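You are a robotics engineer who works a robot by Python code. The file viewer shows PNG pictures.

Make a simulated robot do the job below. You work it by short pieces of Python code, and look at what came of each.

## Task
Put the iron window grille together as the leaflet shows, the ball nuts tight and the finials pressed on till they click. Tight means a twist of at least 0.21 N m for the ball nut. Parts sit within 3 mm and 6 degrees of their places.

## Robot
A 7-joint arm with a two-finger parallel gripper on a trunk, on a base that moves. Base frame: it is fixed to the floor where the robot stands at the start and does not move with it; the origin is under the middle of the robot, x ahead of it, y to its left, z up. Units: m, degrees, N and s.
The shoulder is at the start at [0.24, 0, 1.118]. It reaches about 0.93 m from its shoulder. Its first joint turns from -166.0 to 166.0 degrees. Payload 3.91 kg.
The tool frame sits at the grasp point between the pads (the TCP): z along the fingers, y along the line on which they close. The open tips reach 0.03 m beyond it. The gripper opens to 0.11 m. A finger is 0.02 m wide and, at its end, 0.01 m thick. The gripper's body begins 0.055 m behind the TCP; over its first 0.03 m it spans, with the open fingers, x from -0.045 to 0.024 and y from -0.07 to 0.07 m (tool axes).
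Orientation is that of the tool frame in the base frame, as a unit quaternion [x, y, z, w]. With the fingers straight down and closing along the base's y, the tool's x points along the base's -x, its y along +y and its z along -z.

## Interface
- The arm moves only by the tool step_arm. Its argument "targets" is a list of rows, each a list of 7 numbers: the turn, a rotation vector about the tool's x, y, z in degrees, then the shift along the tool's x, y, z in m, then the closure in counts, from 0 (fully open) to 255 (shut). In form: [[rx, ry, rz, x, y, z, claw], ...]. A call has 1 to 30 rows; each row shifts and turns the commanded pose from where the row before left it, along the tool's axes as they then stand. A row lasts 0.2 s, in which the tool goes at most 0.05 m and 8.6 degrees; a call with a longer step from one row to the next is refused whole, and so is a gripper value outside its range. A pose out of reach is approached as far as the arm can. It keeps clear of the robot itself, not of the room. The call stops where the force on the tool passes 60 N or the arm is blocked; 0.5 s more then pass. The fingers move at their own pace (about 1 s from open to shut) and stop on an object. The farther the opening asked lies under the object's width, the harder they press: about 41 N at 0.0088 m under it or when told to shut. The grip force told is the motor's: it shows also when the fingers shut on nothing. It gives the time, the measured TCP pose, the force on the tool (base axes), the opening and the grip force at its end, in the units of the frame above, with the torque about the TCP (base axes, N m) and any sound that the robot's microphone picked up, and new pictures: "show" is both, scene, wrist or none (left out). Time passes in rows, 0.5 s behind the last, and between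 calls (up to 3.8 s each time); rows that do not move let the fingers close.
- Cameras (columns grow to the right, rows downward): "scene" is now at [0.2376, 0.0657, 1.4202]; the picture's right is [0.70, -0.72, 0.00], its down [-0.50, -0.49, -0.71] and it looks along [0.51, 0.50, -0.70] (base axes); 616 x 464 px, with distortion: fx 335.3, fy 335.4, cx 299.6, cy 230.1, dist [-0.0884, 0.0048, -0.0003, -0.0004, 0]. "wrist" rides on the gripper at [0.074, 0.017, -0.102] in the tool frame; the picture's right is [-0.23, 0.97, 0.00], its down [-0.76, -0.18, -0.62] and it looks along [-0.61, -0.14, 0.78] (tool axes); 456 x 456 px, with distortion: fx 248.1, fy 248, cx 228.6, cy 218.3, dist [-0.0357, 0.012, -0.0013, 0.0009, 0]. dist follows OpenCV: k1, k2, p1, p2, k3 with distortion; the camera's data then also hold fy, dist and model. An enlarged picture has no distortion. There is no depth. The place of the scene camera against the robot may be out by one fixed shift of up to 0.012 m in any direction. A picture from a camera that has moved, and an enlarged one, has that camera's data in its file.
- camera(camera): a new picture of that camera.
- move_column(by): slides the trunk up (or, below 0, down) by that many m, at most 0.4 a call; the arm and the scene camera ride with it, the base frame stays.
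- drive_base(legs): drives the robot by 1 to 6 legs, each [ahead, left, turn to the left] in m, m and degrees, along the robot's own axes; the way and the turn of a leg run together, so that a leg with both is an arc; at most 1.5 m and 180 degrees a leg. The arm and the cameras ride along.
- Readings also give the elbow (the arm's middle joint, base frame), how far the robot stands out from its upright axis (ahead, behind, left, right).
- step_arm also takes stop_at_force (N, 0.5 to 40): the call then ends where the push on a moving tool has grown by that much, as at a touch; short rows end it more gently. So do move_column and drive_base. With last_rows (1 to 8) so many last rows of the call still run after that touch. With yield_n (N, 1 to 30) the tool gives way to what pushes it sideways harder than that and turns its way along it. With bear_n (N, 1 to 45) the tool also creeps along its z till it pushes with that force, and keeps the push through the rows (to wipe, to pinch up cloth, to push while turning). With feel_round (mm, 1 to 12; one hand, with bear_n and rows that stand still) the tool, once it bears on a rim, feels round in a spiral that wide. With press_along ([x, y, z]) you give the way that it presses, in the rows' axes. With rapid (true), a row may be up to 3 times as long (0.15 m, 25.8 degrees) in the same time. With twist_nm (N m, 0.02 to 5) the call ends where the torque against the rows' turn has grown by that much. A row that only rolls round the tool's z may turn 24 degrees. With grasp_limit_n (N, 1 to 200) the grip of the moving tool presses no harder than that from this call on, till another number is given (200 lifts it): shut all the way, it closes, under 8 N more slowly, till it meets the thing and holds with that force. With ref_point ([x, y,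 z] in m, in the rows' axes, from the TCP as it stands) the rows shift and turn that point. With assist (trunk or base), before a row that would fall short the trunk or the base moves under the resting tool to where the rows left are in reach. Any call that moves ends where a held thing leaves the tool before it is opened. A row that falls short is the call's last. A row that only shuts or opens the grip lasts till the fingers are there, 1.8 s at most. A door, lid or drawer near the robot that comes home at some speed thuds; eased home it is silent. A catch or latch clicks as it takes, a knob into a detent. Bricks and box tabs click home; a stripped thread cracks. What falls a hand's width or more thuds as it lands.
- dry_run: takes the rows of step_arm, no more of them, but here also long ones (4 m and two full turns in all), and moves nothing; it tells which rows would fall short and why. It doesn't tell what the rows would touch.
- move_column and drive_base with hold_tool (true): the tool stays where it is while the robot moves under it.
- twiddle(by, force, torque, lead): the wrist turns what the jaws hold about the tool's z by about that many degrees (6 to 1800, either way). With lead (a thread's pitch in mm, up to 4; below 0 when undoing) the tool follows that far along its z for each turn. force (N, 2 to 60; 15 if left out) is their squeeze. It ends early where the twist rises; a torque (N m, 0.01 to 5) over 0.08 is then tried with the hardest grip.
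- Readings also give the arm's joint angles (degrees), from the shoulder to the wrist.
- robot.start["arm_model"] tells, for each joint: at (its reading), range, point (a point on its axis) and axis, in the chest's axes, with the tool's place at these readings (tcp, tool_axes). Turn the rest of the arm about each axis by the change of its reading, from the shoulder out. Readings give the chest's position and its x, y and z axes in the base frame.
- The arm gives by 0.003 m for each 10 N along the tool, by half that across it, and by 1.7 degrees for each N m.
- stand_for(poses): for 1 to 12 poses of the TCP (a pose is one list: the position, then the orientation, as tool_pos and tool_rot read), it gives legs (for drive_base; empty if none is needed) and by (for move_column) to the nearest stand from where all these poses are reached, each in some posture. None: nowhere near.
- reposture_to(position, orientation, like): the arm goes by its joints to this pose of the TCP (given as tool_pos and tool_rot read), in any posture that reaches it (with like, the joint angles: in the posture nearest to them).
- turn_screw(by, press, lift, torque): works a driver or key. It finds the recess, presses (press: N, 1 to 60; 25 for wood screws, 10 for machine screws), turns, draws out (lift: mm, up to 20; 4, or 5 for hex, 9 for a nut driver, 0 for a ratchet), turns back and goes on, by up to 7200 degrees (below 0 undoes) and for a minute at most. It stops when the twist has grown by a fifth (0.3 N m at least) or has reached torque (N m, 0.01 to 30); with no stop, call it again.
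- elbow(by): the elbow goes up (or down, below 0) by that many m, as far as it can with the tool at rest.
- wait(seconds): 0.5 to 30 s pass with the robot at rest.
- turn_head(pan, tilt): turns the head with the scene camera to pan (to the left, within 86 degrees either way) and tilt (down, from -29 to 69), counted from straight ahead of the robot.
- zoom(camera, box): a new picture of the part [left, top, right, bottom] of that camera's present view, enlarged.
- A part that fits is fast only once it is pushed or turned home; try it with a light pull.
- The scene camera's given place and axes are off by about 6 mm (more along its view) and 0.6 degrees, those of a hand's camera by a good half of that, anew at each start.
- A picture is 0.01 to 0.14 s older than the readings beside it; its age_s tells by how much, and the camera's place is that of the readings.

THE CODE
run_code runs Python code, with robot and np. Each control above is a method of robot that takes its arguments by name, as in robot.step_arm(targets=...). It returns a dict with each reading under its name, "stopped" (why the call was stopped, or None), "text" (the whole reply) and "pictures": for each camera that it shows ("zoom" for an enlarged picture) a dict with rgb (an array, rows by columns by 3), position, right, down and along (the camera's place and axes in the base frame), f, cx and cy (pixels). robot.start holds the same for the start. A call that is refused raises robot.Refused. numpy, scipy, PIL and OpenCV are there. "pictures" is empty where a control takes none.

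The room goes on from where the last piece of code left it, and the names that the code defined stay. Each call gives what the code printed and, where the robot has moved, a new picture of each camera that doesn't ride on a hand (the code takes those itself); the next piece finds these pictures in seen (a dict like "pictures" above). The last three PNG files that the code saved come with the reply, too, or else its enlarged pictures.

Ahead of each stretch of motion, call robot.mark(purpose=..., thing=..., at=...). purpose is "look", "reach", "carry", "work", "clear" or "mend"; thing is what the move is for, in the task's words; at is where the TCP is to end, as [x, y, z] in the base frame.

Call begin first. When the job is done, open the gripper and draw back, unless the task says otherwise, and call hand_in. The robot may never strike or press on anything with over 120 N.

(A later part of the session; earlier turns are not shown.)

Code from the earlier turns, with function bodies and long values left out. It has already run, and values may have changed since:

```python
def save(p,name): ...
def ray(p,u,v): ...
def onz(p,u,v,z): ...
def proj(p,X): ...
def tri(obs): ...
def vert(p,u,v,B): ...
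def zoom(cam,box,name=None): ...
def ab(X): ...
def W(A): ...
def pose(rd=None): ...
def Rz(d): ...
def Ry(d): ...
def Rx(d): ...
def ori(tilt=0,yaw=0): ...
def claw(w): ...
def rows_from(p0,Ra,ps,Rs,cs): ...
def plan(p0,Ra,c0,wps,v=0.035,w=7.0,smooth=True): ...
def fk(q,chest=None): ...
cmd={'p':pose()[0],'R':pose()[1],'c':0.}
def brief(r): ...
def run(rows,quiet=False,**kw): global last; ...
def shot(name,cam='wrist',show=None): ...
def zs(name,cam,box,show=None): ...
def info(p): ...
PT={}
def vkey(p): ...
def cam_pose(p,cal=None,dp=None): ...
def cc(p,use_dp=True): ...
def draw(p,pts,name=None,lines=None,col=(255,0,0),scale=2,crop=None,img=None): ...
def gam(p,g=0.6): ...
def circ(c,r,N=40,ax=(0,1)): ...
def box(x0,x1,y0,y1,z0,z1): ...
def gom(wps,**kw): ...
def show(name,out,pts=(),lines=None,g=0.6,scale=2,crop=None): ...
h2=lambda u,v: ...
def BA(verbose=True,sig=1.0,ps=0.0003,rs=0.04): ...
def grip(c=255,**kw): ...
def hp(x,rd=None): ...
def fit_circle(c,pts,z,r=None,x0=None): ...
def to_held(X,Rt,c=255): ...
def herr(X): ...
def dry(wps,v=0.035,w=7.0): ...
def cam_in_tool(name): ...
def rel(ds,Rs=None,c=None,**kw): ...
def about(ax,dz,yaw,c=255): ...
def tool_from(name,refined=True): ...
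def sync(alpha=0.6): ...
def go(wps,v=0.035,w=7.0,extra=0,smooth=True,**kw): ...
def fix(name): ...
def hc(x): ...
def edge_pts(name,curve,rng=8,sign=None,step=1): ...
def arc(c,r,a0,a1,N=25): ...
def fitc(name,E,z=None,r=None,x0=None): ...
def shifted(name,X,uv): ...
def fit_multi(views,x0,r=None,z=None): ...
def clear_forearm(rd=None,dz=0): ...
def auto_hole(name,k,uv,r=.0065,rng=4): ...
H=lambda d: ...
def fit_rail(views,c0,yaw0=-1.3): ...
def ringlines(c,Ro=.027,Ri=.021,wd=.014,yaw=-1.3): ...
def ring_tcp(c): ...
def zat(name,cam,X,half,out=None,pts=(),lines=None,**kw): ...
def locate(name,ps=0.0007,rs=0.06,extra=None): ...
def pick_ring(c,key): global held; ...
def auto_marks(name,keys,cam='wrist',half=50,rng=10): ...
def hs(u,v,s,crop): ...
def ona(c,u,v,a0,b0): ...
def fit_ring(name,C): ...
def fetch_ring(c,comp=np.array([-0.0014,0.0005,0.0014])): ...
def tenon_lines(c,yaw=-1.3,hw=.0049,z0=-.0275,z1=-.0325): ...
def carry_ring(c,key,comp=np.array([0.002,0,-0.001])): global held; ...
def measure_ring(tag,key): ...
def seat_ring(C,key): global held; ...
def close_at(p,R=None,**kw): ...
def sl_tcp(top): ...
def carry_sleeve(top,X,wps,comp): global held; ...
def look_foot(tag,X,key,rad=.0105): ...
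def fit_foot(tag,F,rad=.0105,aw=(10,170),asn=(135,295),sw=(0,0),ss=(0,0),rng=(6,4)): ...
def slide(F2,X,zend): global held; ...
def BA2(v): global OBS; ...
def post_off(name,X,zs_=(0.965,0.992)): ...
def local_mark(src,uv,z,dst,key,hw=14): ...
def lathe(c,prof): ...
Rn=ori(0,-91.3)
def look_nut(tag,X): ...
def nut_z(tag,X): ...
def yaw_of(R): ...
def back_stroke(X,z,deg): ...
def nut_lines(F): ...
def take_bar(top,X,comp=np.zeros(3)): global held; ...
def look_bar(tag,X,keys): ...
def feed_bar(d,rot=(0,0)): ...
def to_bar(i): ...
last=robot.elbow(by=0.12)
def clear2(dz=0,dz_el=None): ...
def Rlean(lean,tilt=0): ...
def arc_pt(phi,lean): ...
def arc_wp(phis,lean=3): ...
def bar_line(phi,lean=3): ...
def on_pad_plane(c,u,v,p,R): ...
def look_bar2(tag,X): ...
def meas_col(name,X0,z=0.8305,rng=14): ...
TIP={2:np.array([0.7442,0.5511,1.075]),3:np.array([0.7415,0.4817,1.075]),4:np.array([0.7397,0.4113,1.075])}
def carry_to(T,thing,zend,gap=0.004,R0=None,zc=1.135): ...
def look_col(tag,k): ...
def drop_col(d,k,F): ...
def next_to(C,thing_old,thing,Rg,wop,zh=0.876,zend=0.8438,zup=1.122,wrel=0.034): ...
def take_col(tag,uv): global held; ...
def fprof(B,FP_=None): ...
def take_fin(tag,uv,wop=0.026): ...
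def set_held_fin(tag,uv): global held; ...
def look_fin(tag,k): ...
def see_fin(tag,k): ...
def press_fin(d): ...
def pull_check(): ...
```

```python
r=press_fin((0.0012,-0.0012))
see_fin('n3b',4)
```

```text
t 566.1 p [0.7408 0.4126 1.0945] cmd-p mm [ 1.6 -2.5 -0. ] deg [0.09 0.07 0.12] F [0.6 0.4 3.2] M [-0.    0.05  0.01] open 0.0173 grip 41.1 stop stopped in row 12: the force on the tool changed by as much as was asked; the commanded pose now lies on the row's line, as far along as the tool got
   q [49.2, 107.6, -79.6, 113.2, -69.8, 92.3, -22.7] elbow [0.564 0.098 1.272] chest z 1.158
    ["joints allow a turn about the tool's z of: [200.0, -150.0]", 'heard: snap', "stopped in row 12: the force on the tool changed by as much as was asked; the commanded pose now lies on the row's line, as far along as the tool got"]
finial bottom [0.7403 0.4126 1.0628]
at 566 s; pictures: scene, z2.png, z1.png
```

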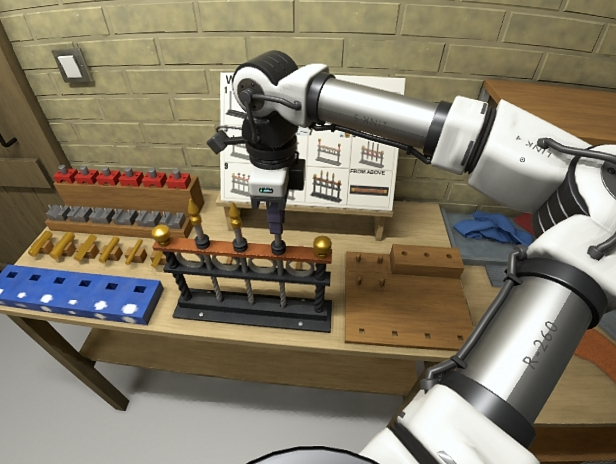

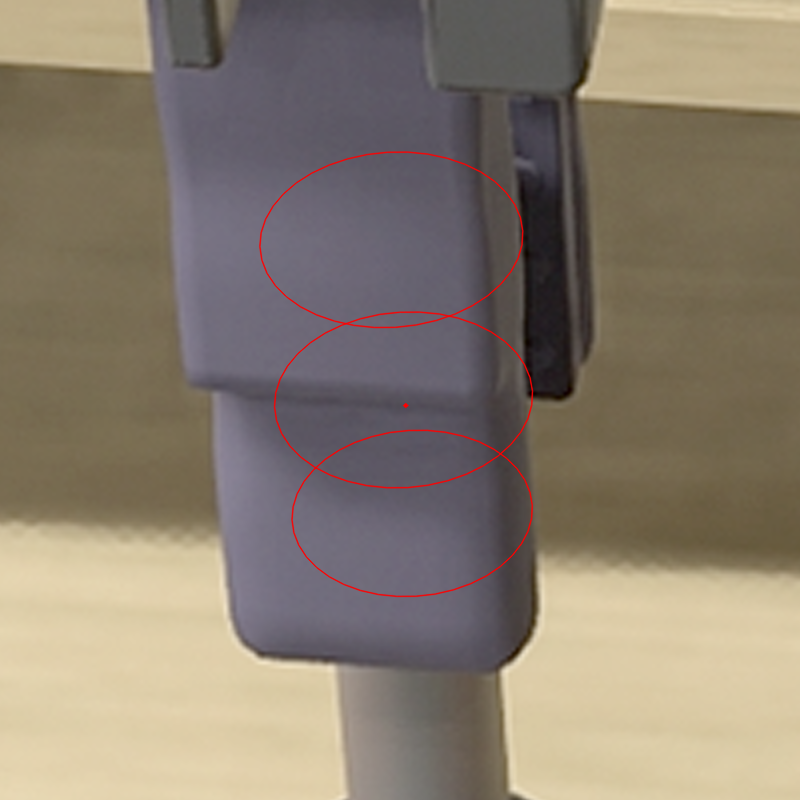

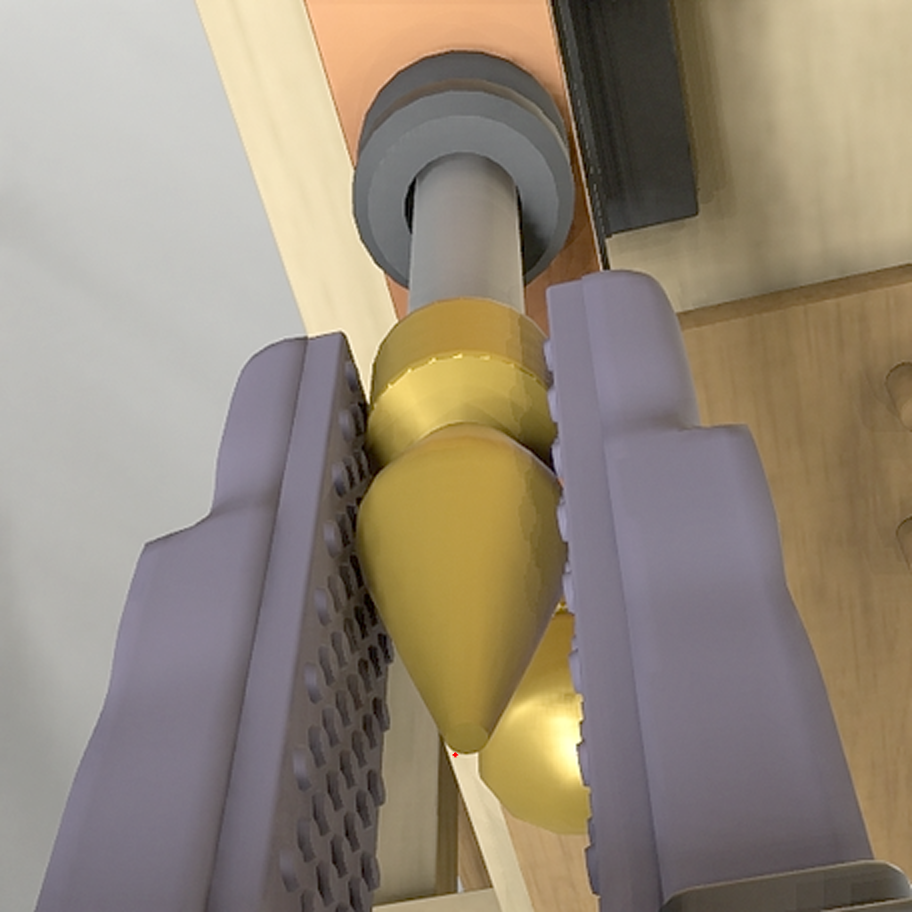

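```python
if pull_check():
    p=cmd['p'].copy();end=np.array([0.72,0.22,1.20])
    robot.mark(purpose='clear',thing='finial',at=W(end).tolist())
    r=grip(claw(0.030))
    r=go([(p+[0,0,0.03],Rn,claw(0.04)),(p+[0,0,0.068],Rn,claw(0.06)),([0.733,0.35,1.19],Rn,claw(0.09)),(end,Rn,0)],v=0.03,extra=2)
    zat('endA','scene',[0.742,0.48,0.97],108,'z1.png')
    zat('endB','scene',[0.742,0.48,1.06],60,'z2.png')
    zs('endL','scene',[220,70,406,210]);show('endL','z3.png',g=1.0)
```

```text
t 567.3 p [0.7429 0.4119 1.0974] cmd-p mm [-0.5 -1.8  1.6] deg [0.09 0.07 0.12] F [ 0.7  0.3 -2.9] M [ 0.    0.01 -0.02] open 0.0173 grip 41.1 stop None
   q [49.3, 107.9, -79.3, 113.0, -69.5, 92.5, -22.8] elbow [0.563 0.095 1.276] chest z 1.158
    ['mean force: [-0.25, 0.08, -2.64]', "joints allow a turn about the tool's z of: [200.0, -150.0]"]
pull -2.64 holds True
t 568.2 p [0.7403 0.4112 1.0955] cmd-p mm [ 2.2 -1.1 -1.3] deg [0.12 0.23 0.12] F [-0.7  0.4  2.1] M [ 0.01 -0.08 -0.03] open 0.0173 grip 41.4 stop None
   q [49.4, 107.6, -79.6, 113.4, -69.9, 92.2, -22.6] elbow [0.564 0.099 1.275] chest z 1.1581
    ["joints allow a turn about the tool's z of: [200.0, -150.0]"]
t 569.0 p [0.7408 0.4106 1.093 ] cmd-p mm [ 1.6 -0.5  1.2] deg [0.12 0.23 0.12] F [ 0.5 -0.2  0.6] M [-0.02 -0.03  0.  ] open 0.0304 grip 0.2 stop None
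   q [49.4, 107.5, -79.7, 113.5, -70.1, 92.0, -22.6] elbow [0.564 0.1   1.271] chest z 1.158
    ['mean force: [-0.02, 0.19, 1.31]', "joints allow a turn about the tool's z of: [200.0, -150.0]"]
t 571.4 p [0.7199 0.2204 1.2001] cmd-p mm [ 0.1 -0.4 -0.1] deg [ 0.07 -0.09 -0.13] F [-1.2  0.4 -0.3] M [-0.01  0.03  0.  ] open 0.11 grip 0.0 stop None
   q [74.0, 110.1, -66.5, 106.7, -63.1, 105.2, -48.2] elbow [0.439 0.024 1.295] chest z 1.1583
    ['mean force: [-0.11, -0.27, 0.39]', "joints allow a turn about the tool's z of: [30.0, -120.0]"]
at 571 s; pictures: scene, z1.png, z2.png, z3.png
```

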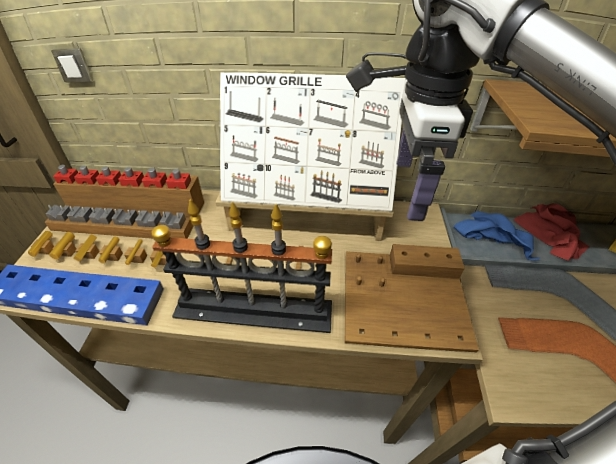

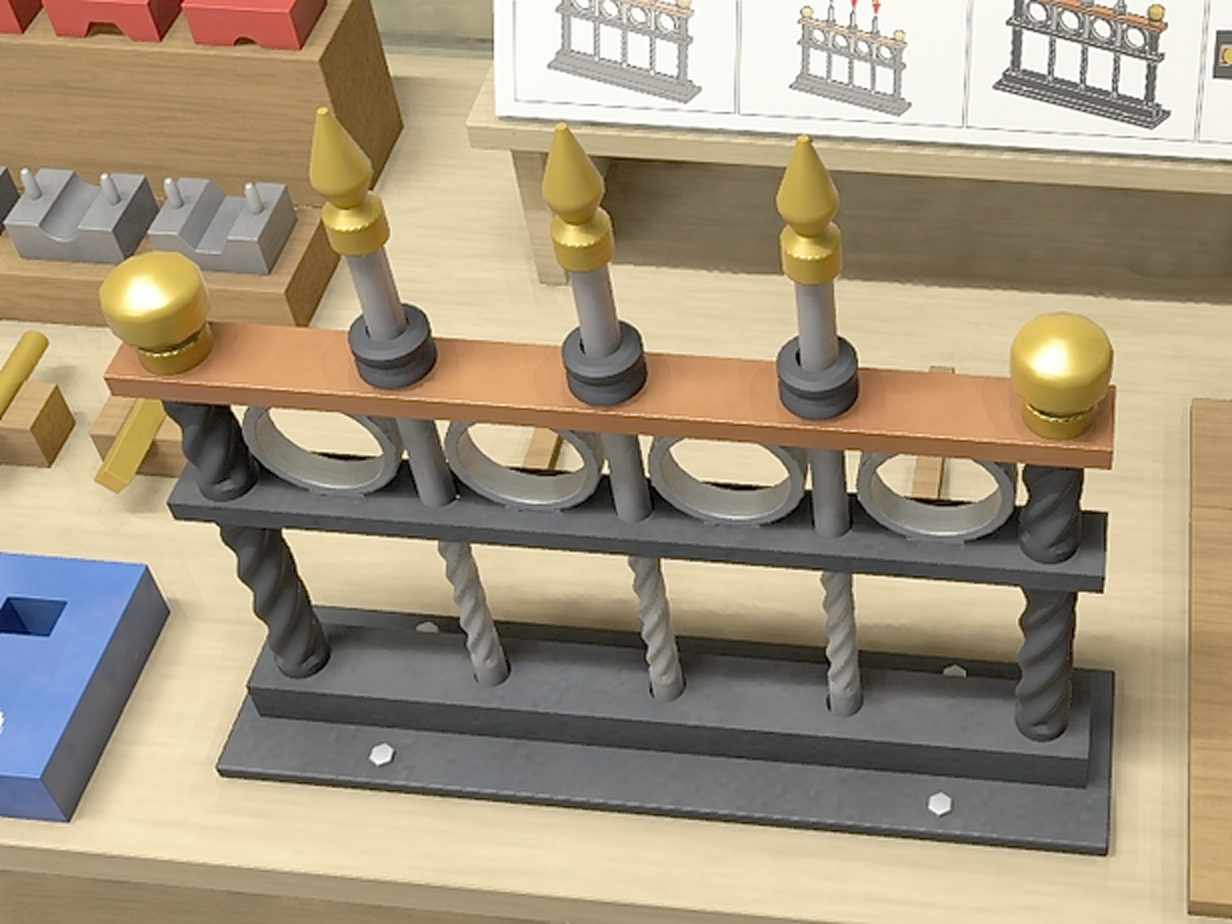

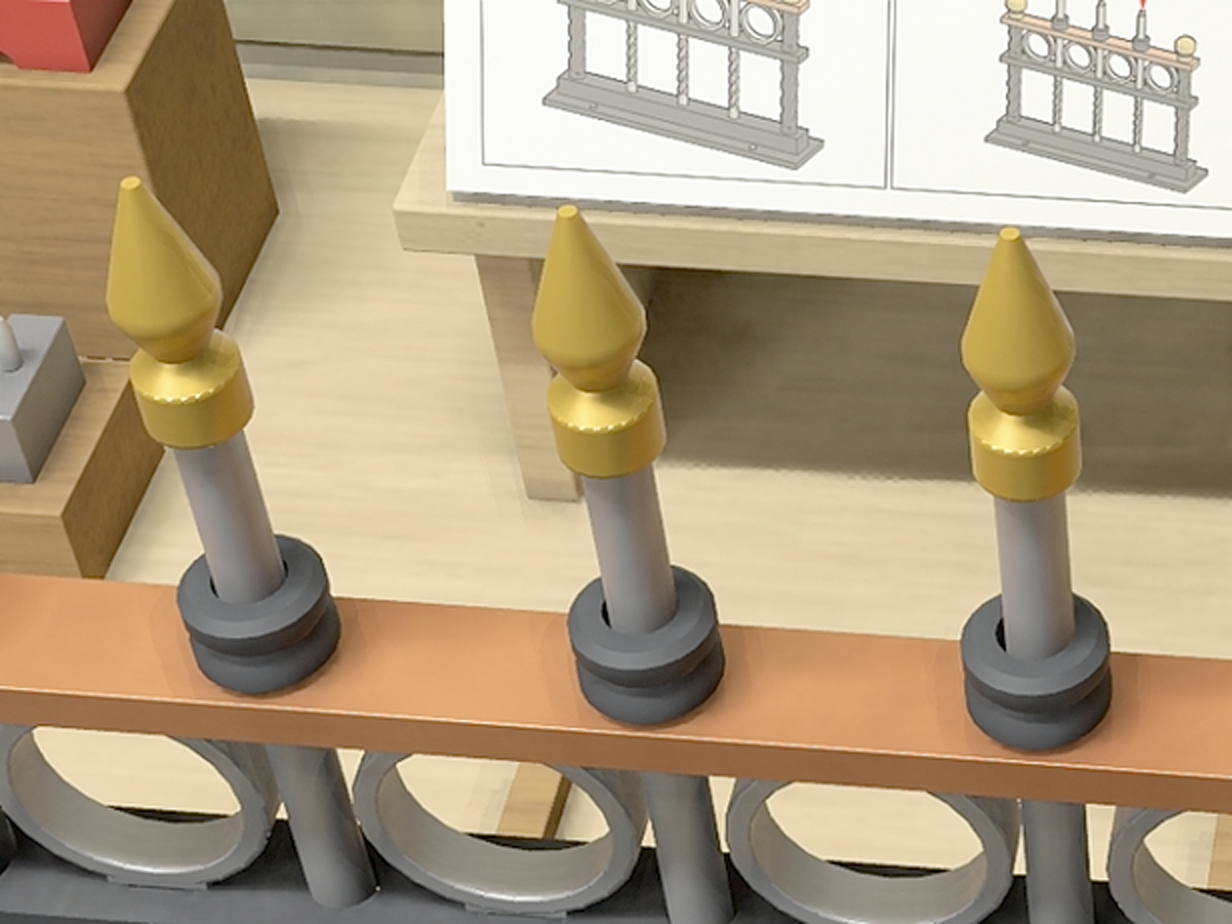

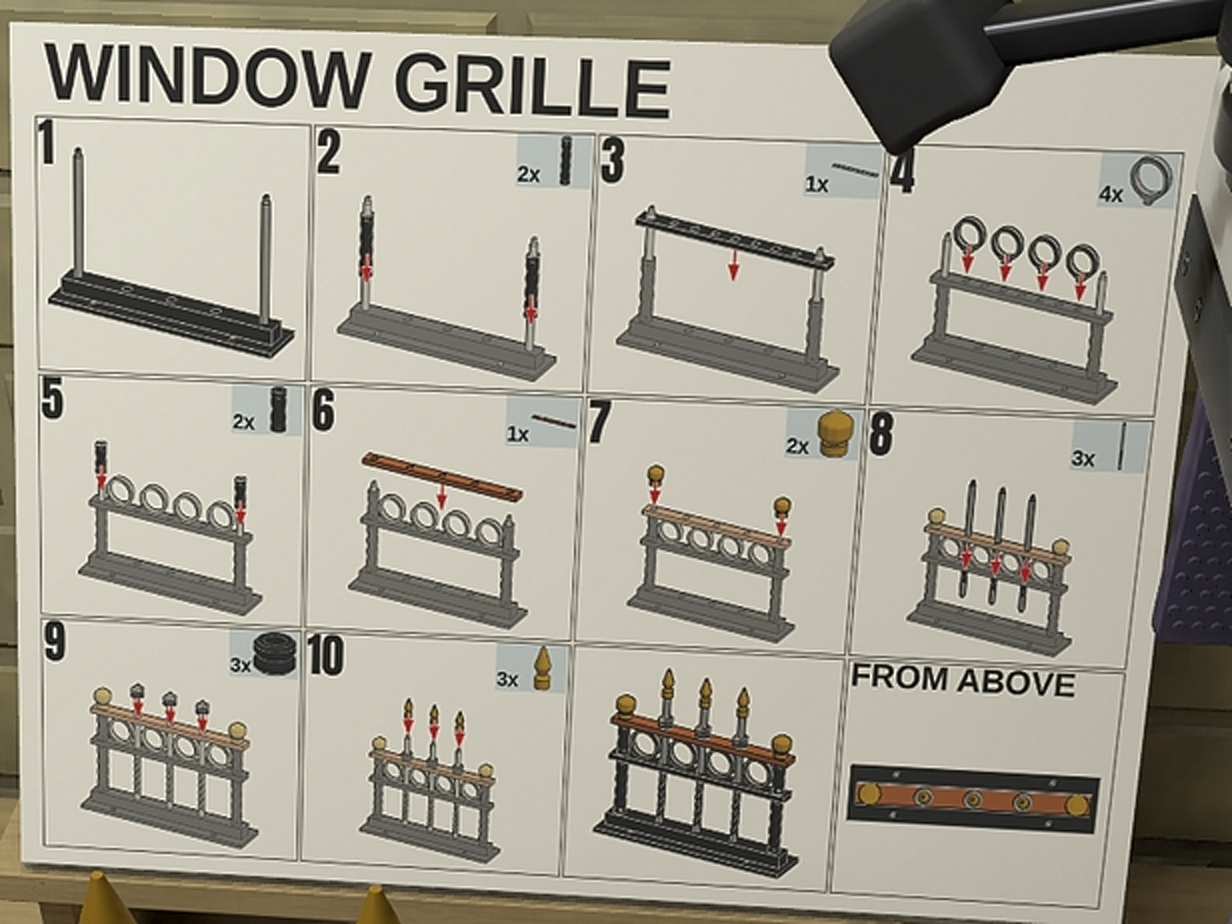

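```python
c=cc('endB')
for k,ut,uc in ((2,(130,183),(254,586)),(3,(568,212),(642,617)),(4,(1009,234),(1036,644))):
    Bd=np.array(PT['BD%d'%k]);o,d=ray(c,*h2(*ut));X=o+d*(Bd[0]-o[0])/d[0]
    Y=onz(c,*h2(*uc),1.0248)
    print(k,'finial tip db mm',round((X[1]-Bd[1])*1000,1),'z',X[2].round(4),'| collar off mm',((Y-Bd)[:2]*1000).round(1))
zat('eL','scene',[0.745,0.59,0.99],52,'z1.png');zat('eR','scene',[0.74,0.38,0.99],52,'z2.png')
print(last['opening'],last['finger_force'])
```

```text
2 finial tip db mm -0.8 z 1.1142 | collar off mm [-1.8 -1.9]
3 finial tip db mm -1.2 z 1.1137 | collar off mm [-2.7 -1.5]
4 finial tip db mm -1.0 z 1.1147 | collar off mm [-2.5 -0.7]
0.11 0.0
at 571 s; pictures: z1.png, z2.png
```

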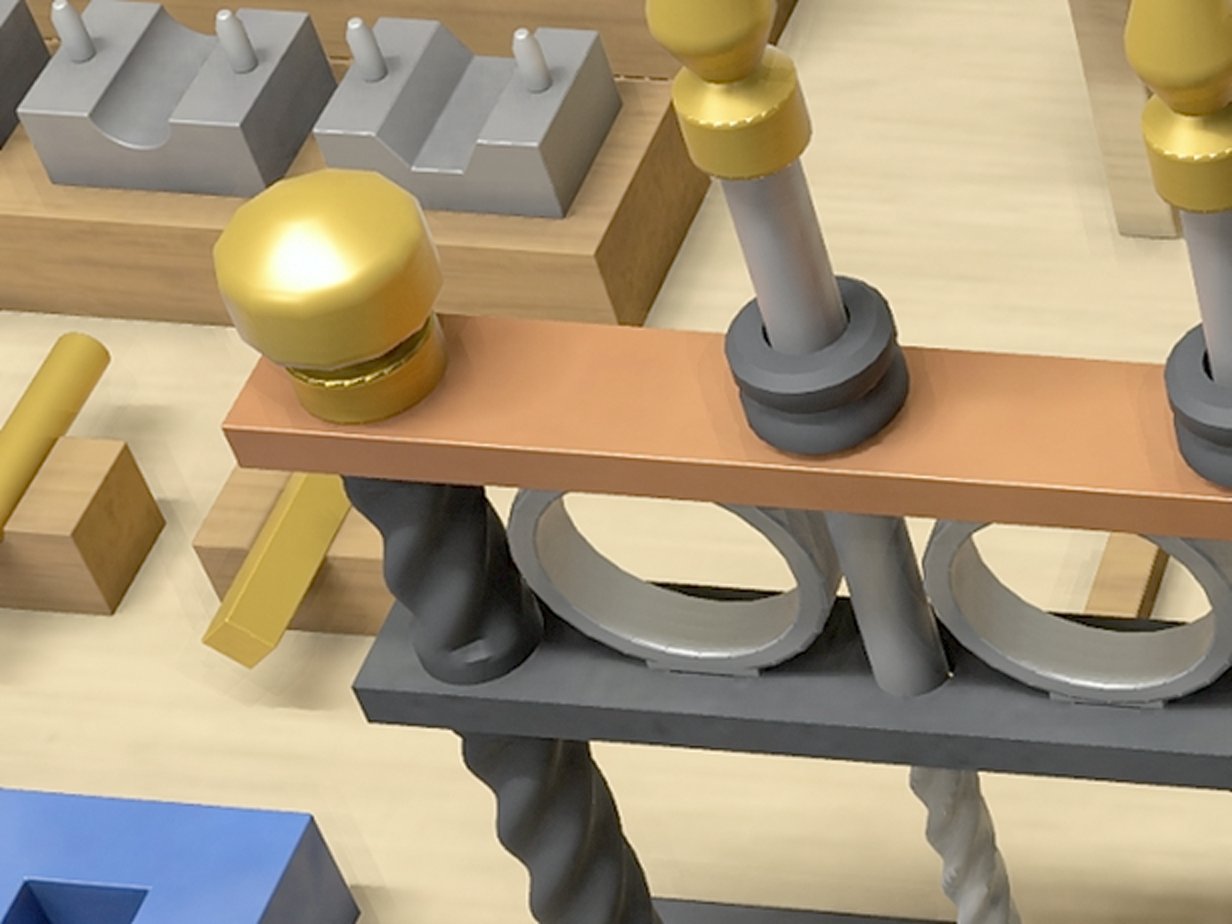

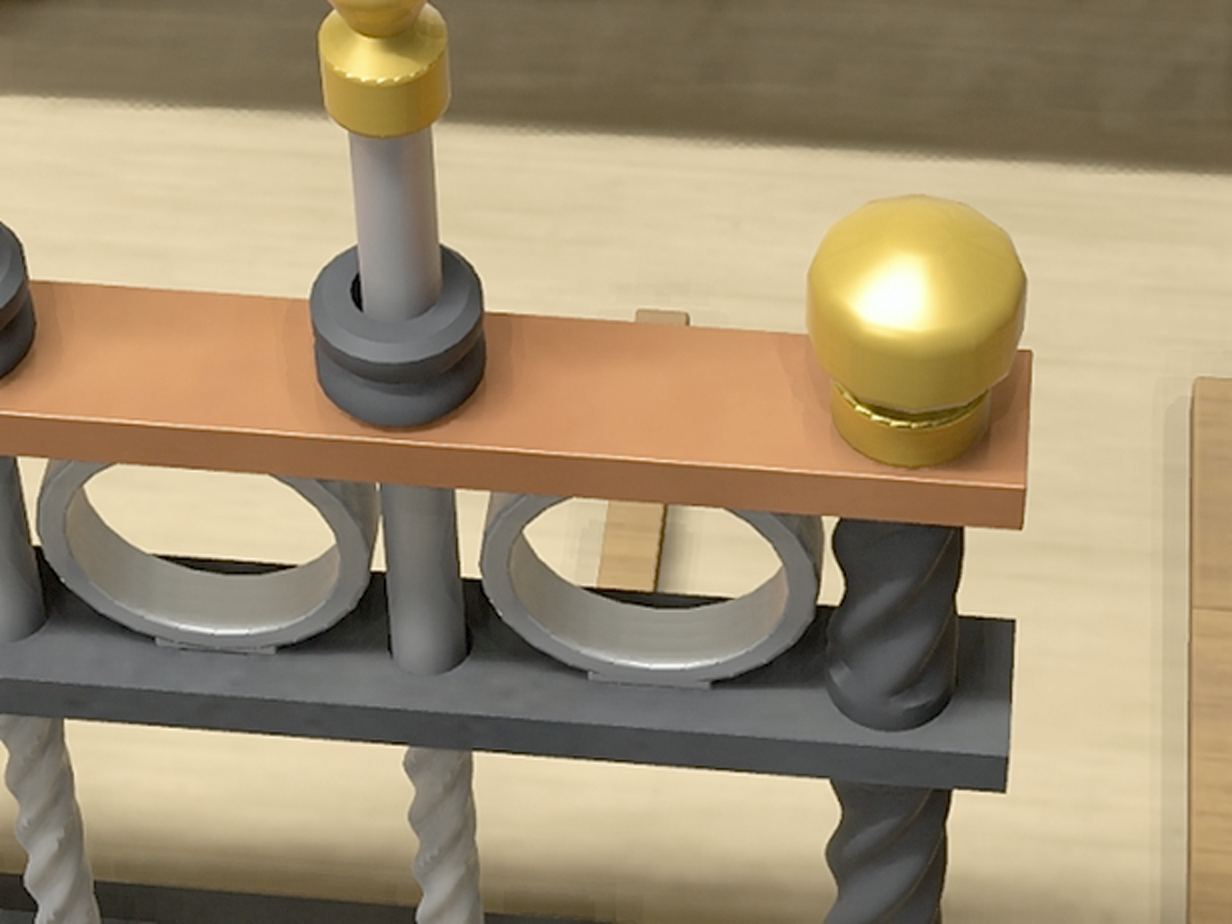

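```python
L=[]
for k in (2,3,4):
    Bd=np.array(PT['BD%d'%k]);X=Bd+[-0.0005,-0.0005,0.0]
    for rg in (5,3):
        E=edge_pts('endB',arc(np.r_[X[:2],1.0068],.0116,125,225),rng=rg);x,e=fitc('endB',E,z=1.0068,r=.0116,x0=X);X=np.r_[x[:2],1.0068]
    Y=Bd+[-0.0005,-0.0005,0.018]
    for rg in (4,2):
        E=edge_pts('endB',arc(Y,.0068,95,265),rng=rg);x,e2=fitc('endB',E,z=1.0248,r=.0068,x0=Y);Y=np.r_[x[:2],1.0248]
    print(k,'foot off mm',((X-Bd)[:2]*1000).round(1),e,'bore off mm',((Y-Bd)[:2]*1000).round(1),e2)
    L+=[circ(Bd+[0,0,.018],.0068),circ(Bd+[0,0,.015],.0129),arc(Bd,.0116,90,270)]
show('endB','z1.png',[],L)
```

```text
2 foot off mm [-0.7 -0.9] 0.179 bore off mm [ 0.8 -0.5] 0.246
3 foot off mm [-1.7 -1.4] 0.241 bore off mm [ 0. -1.] 0.275
4 foot off mm [-2.2 -1.9] 0.563 bore off mm [ 0.7 -0.2] 0.082
at 571 s; pictures: z1.png
```

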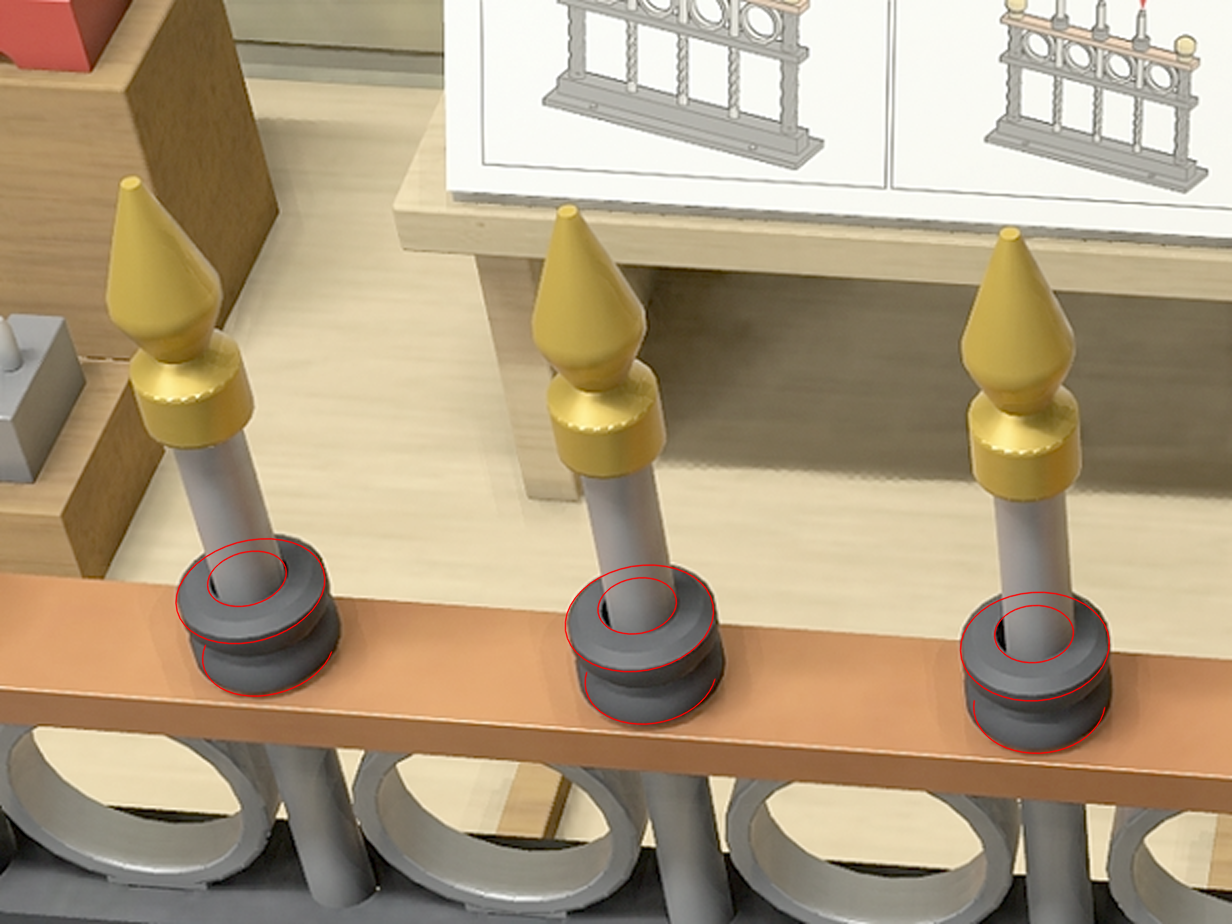

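Request:
hand_in()

```text
Handed in.
```

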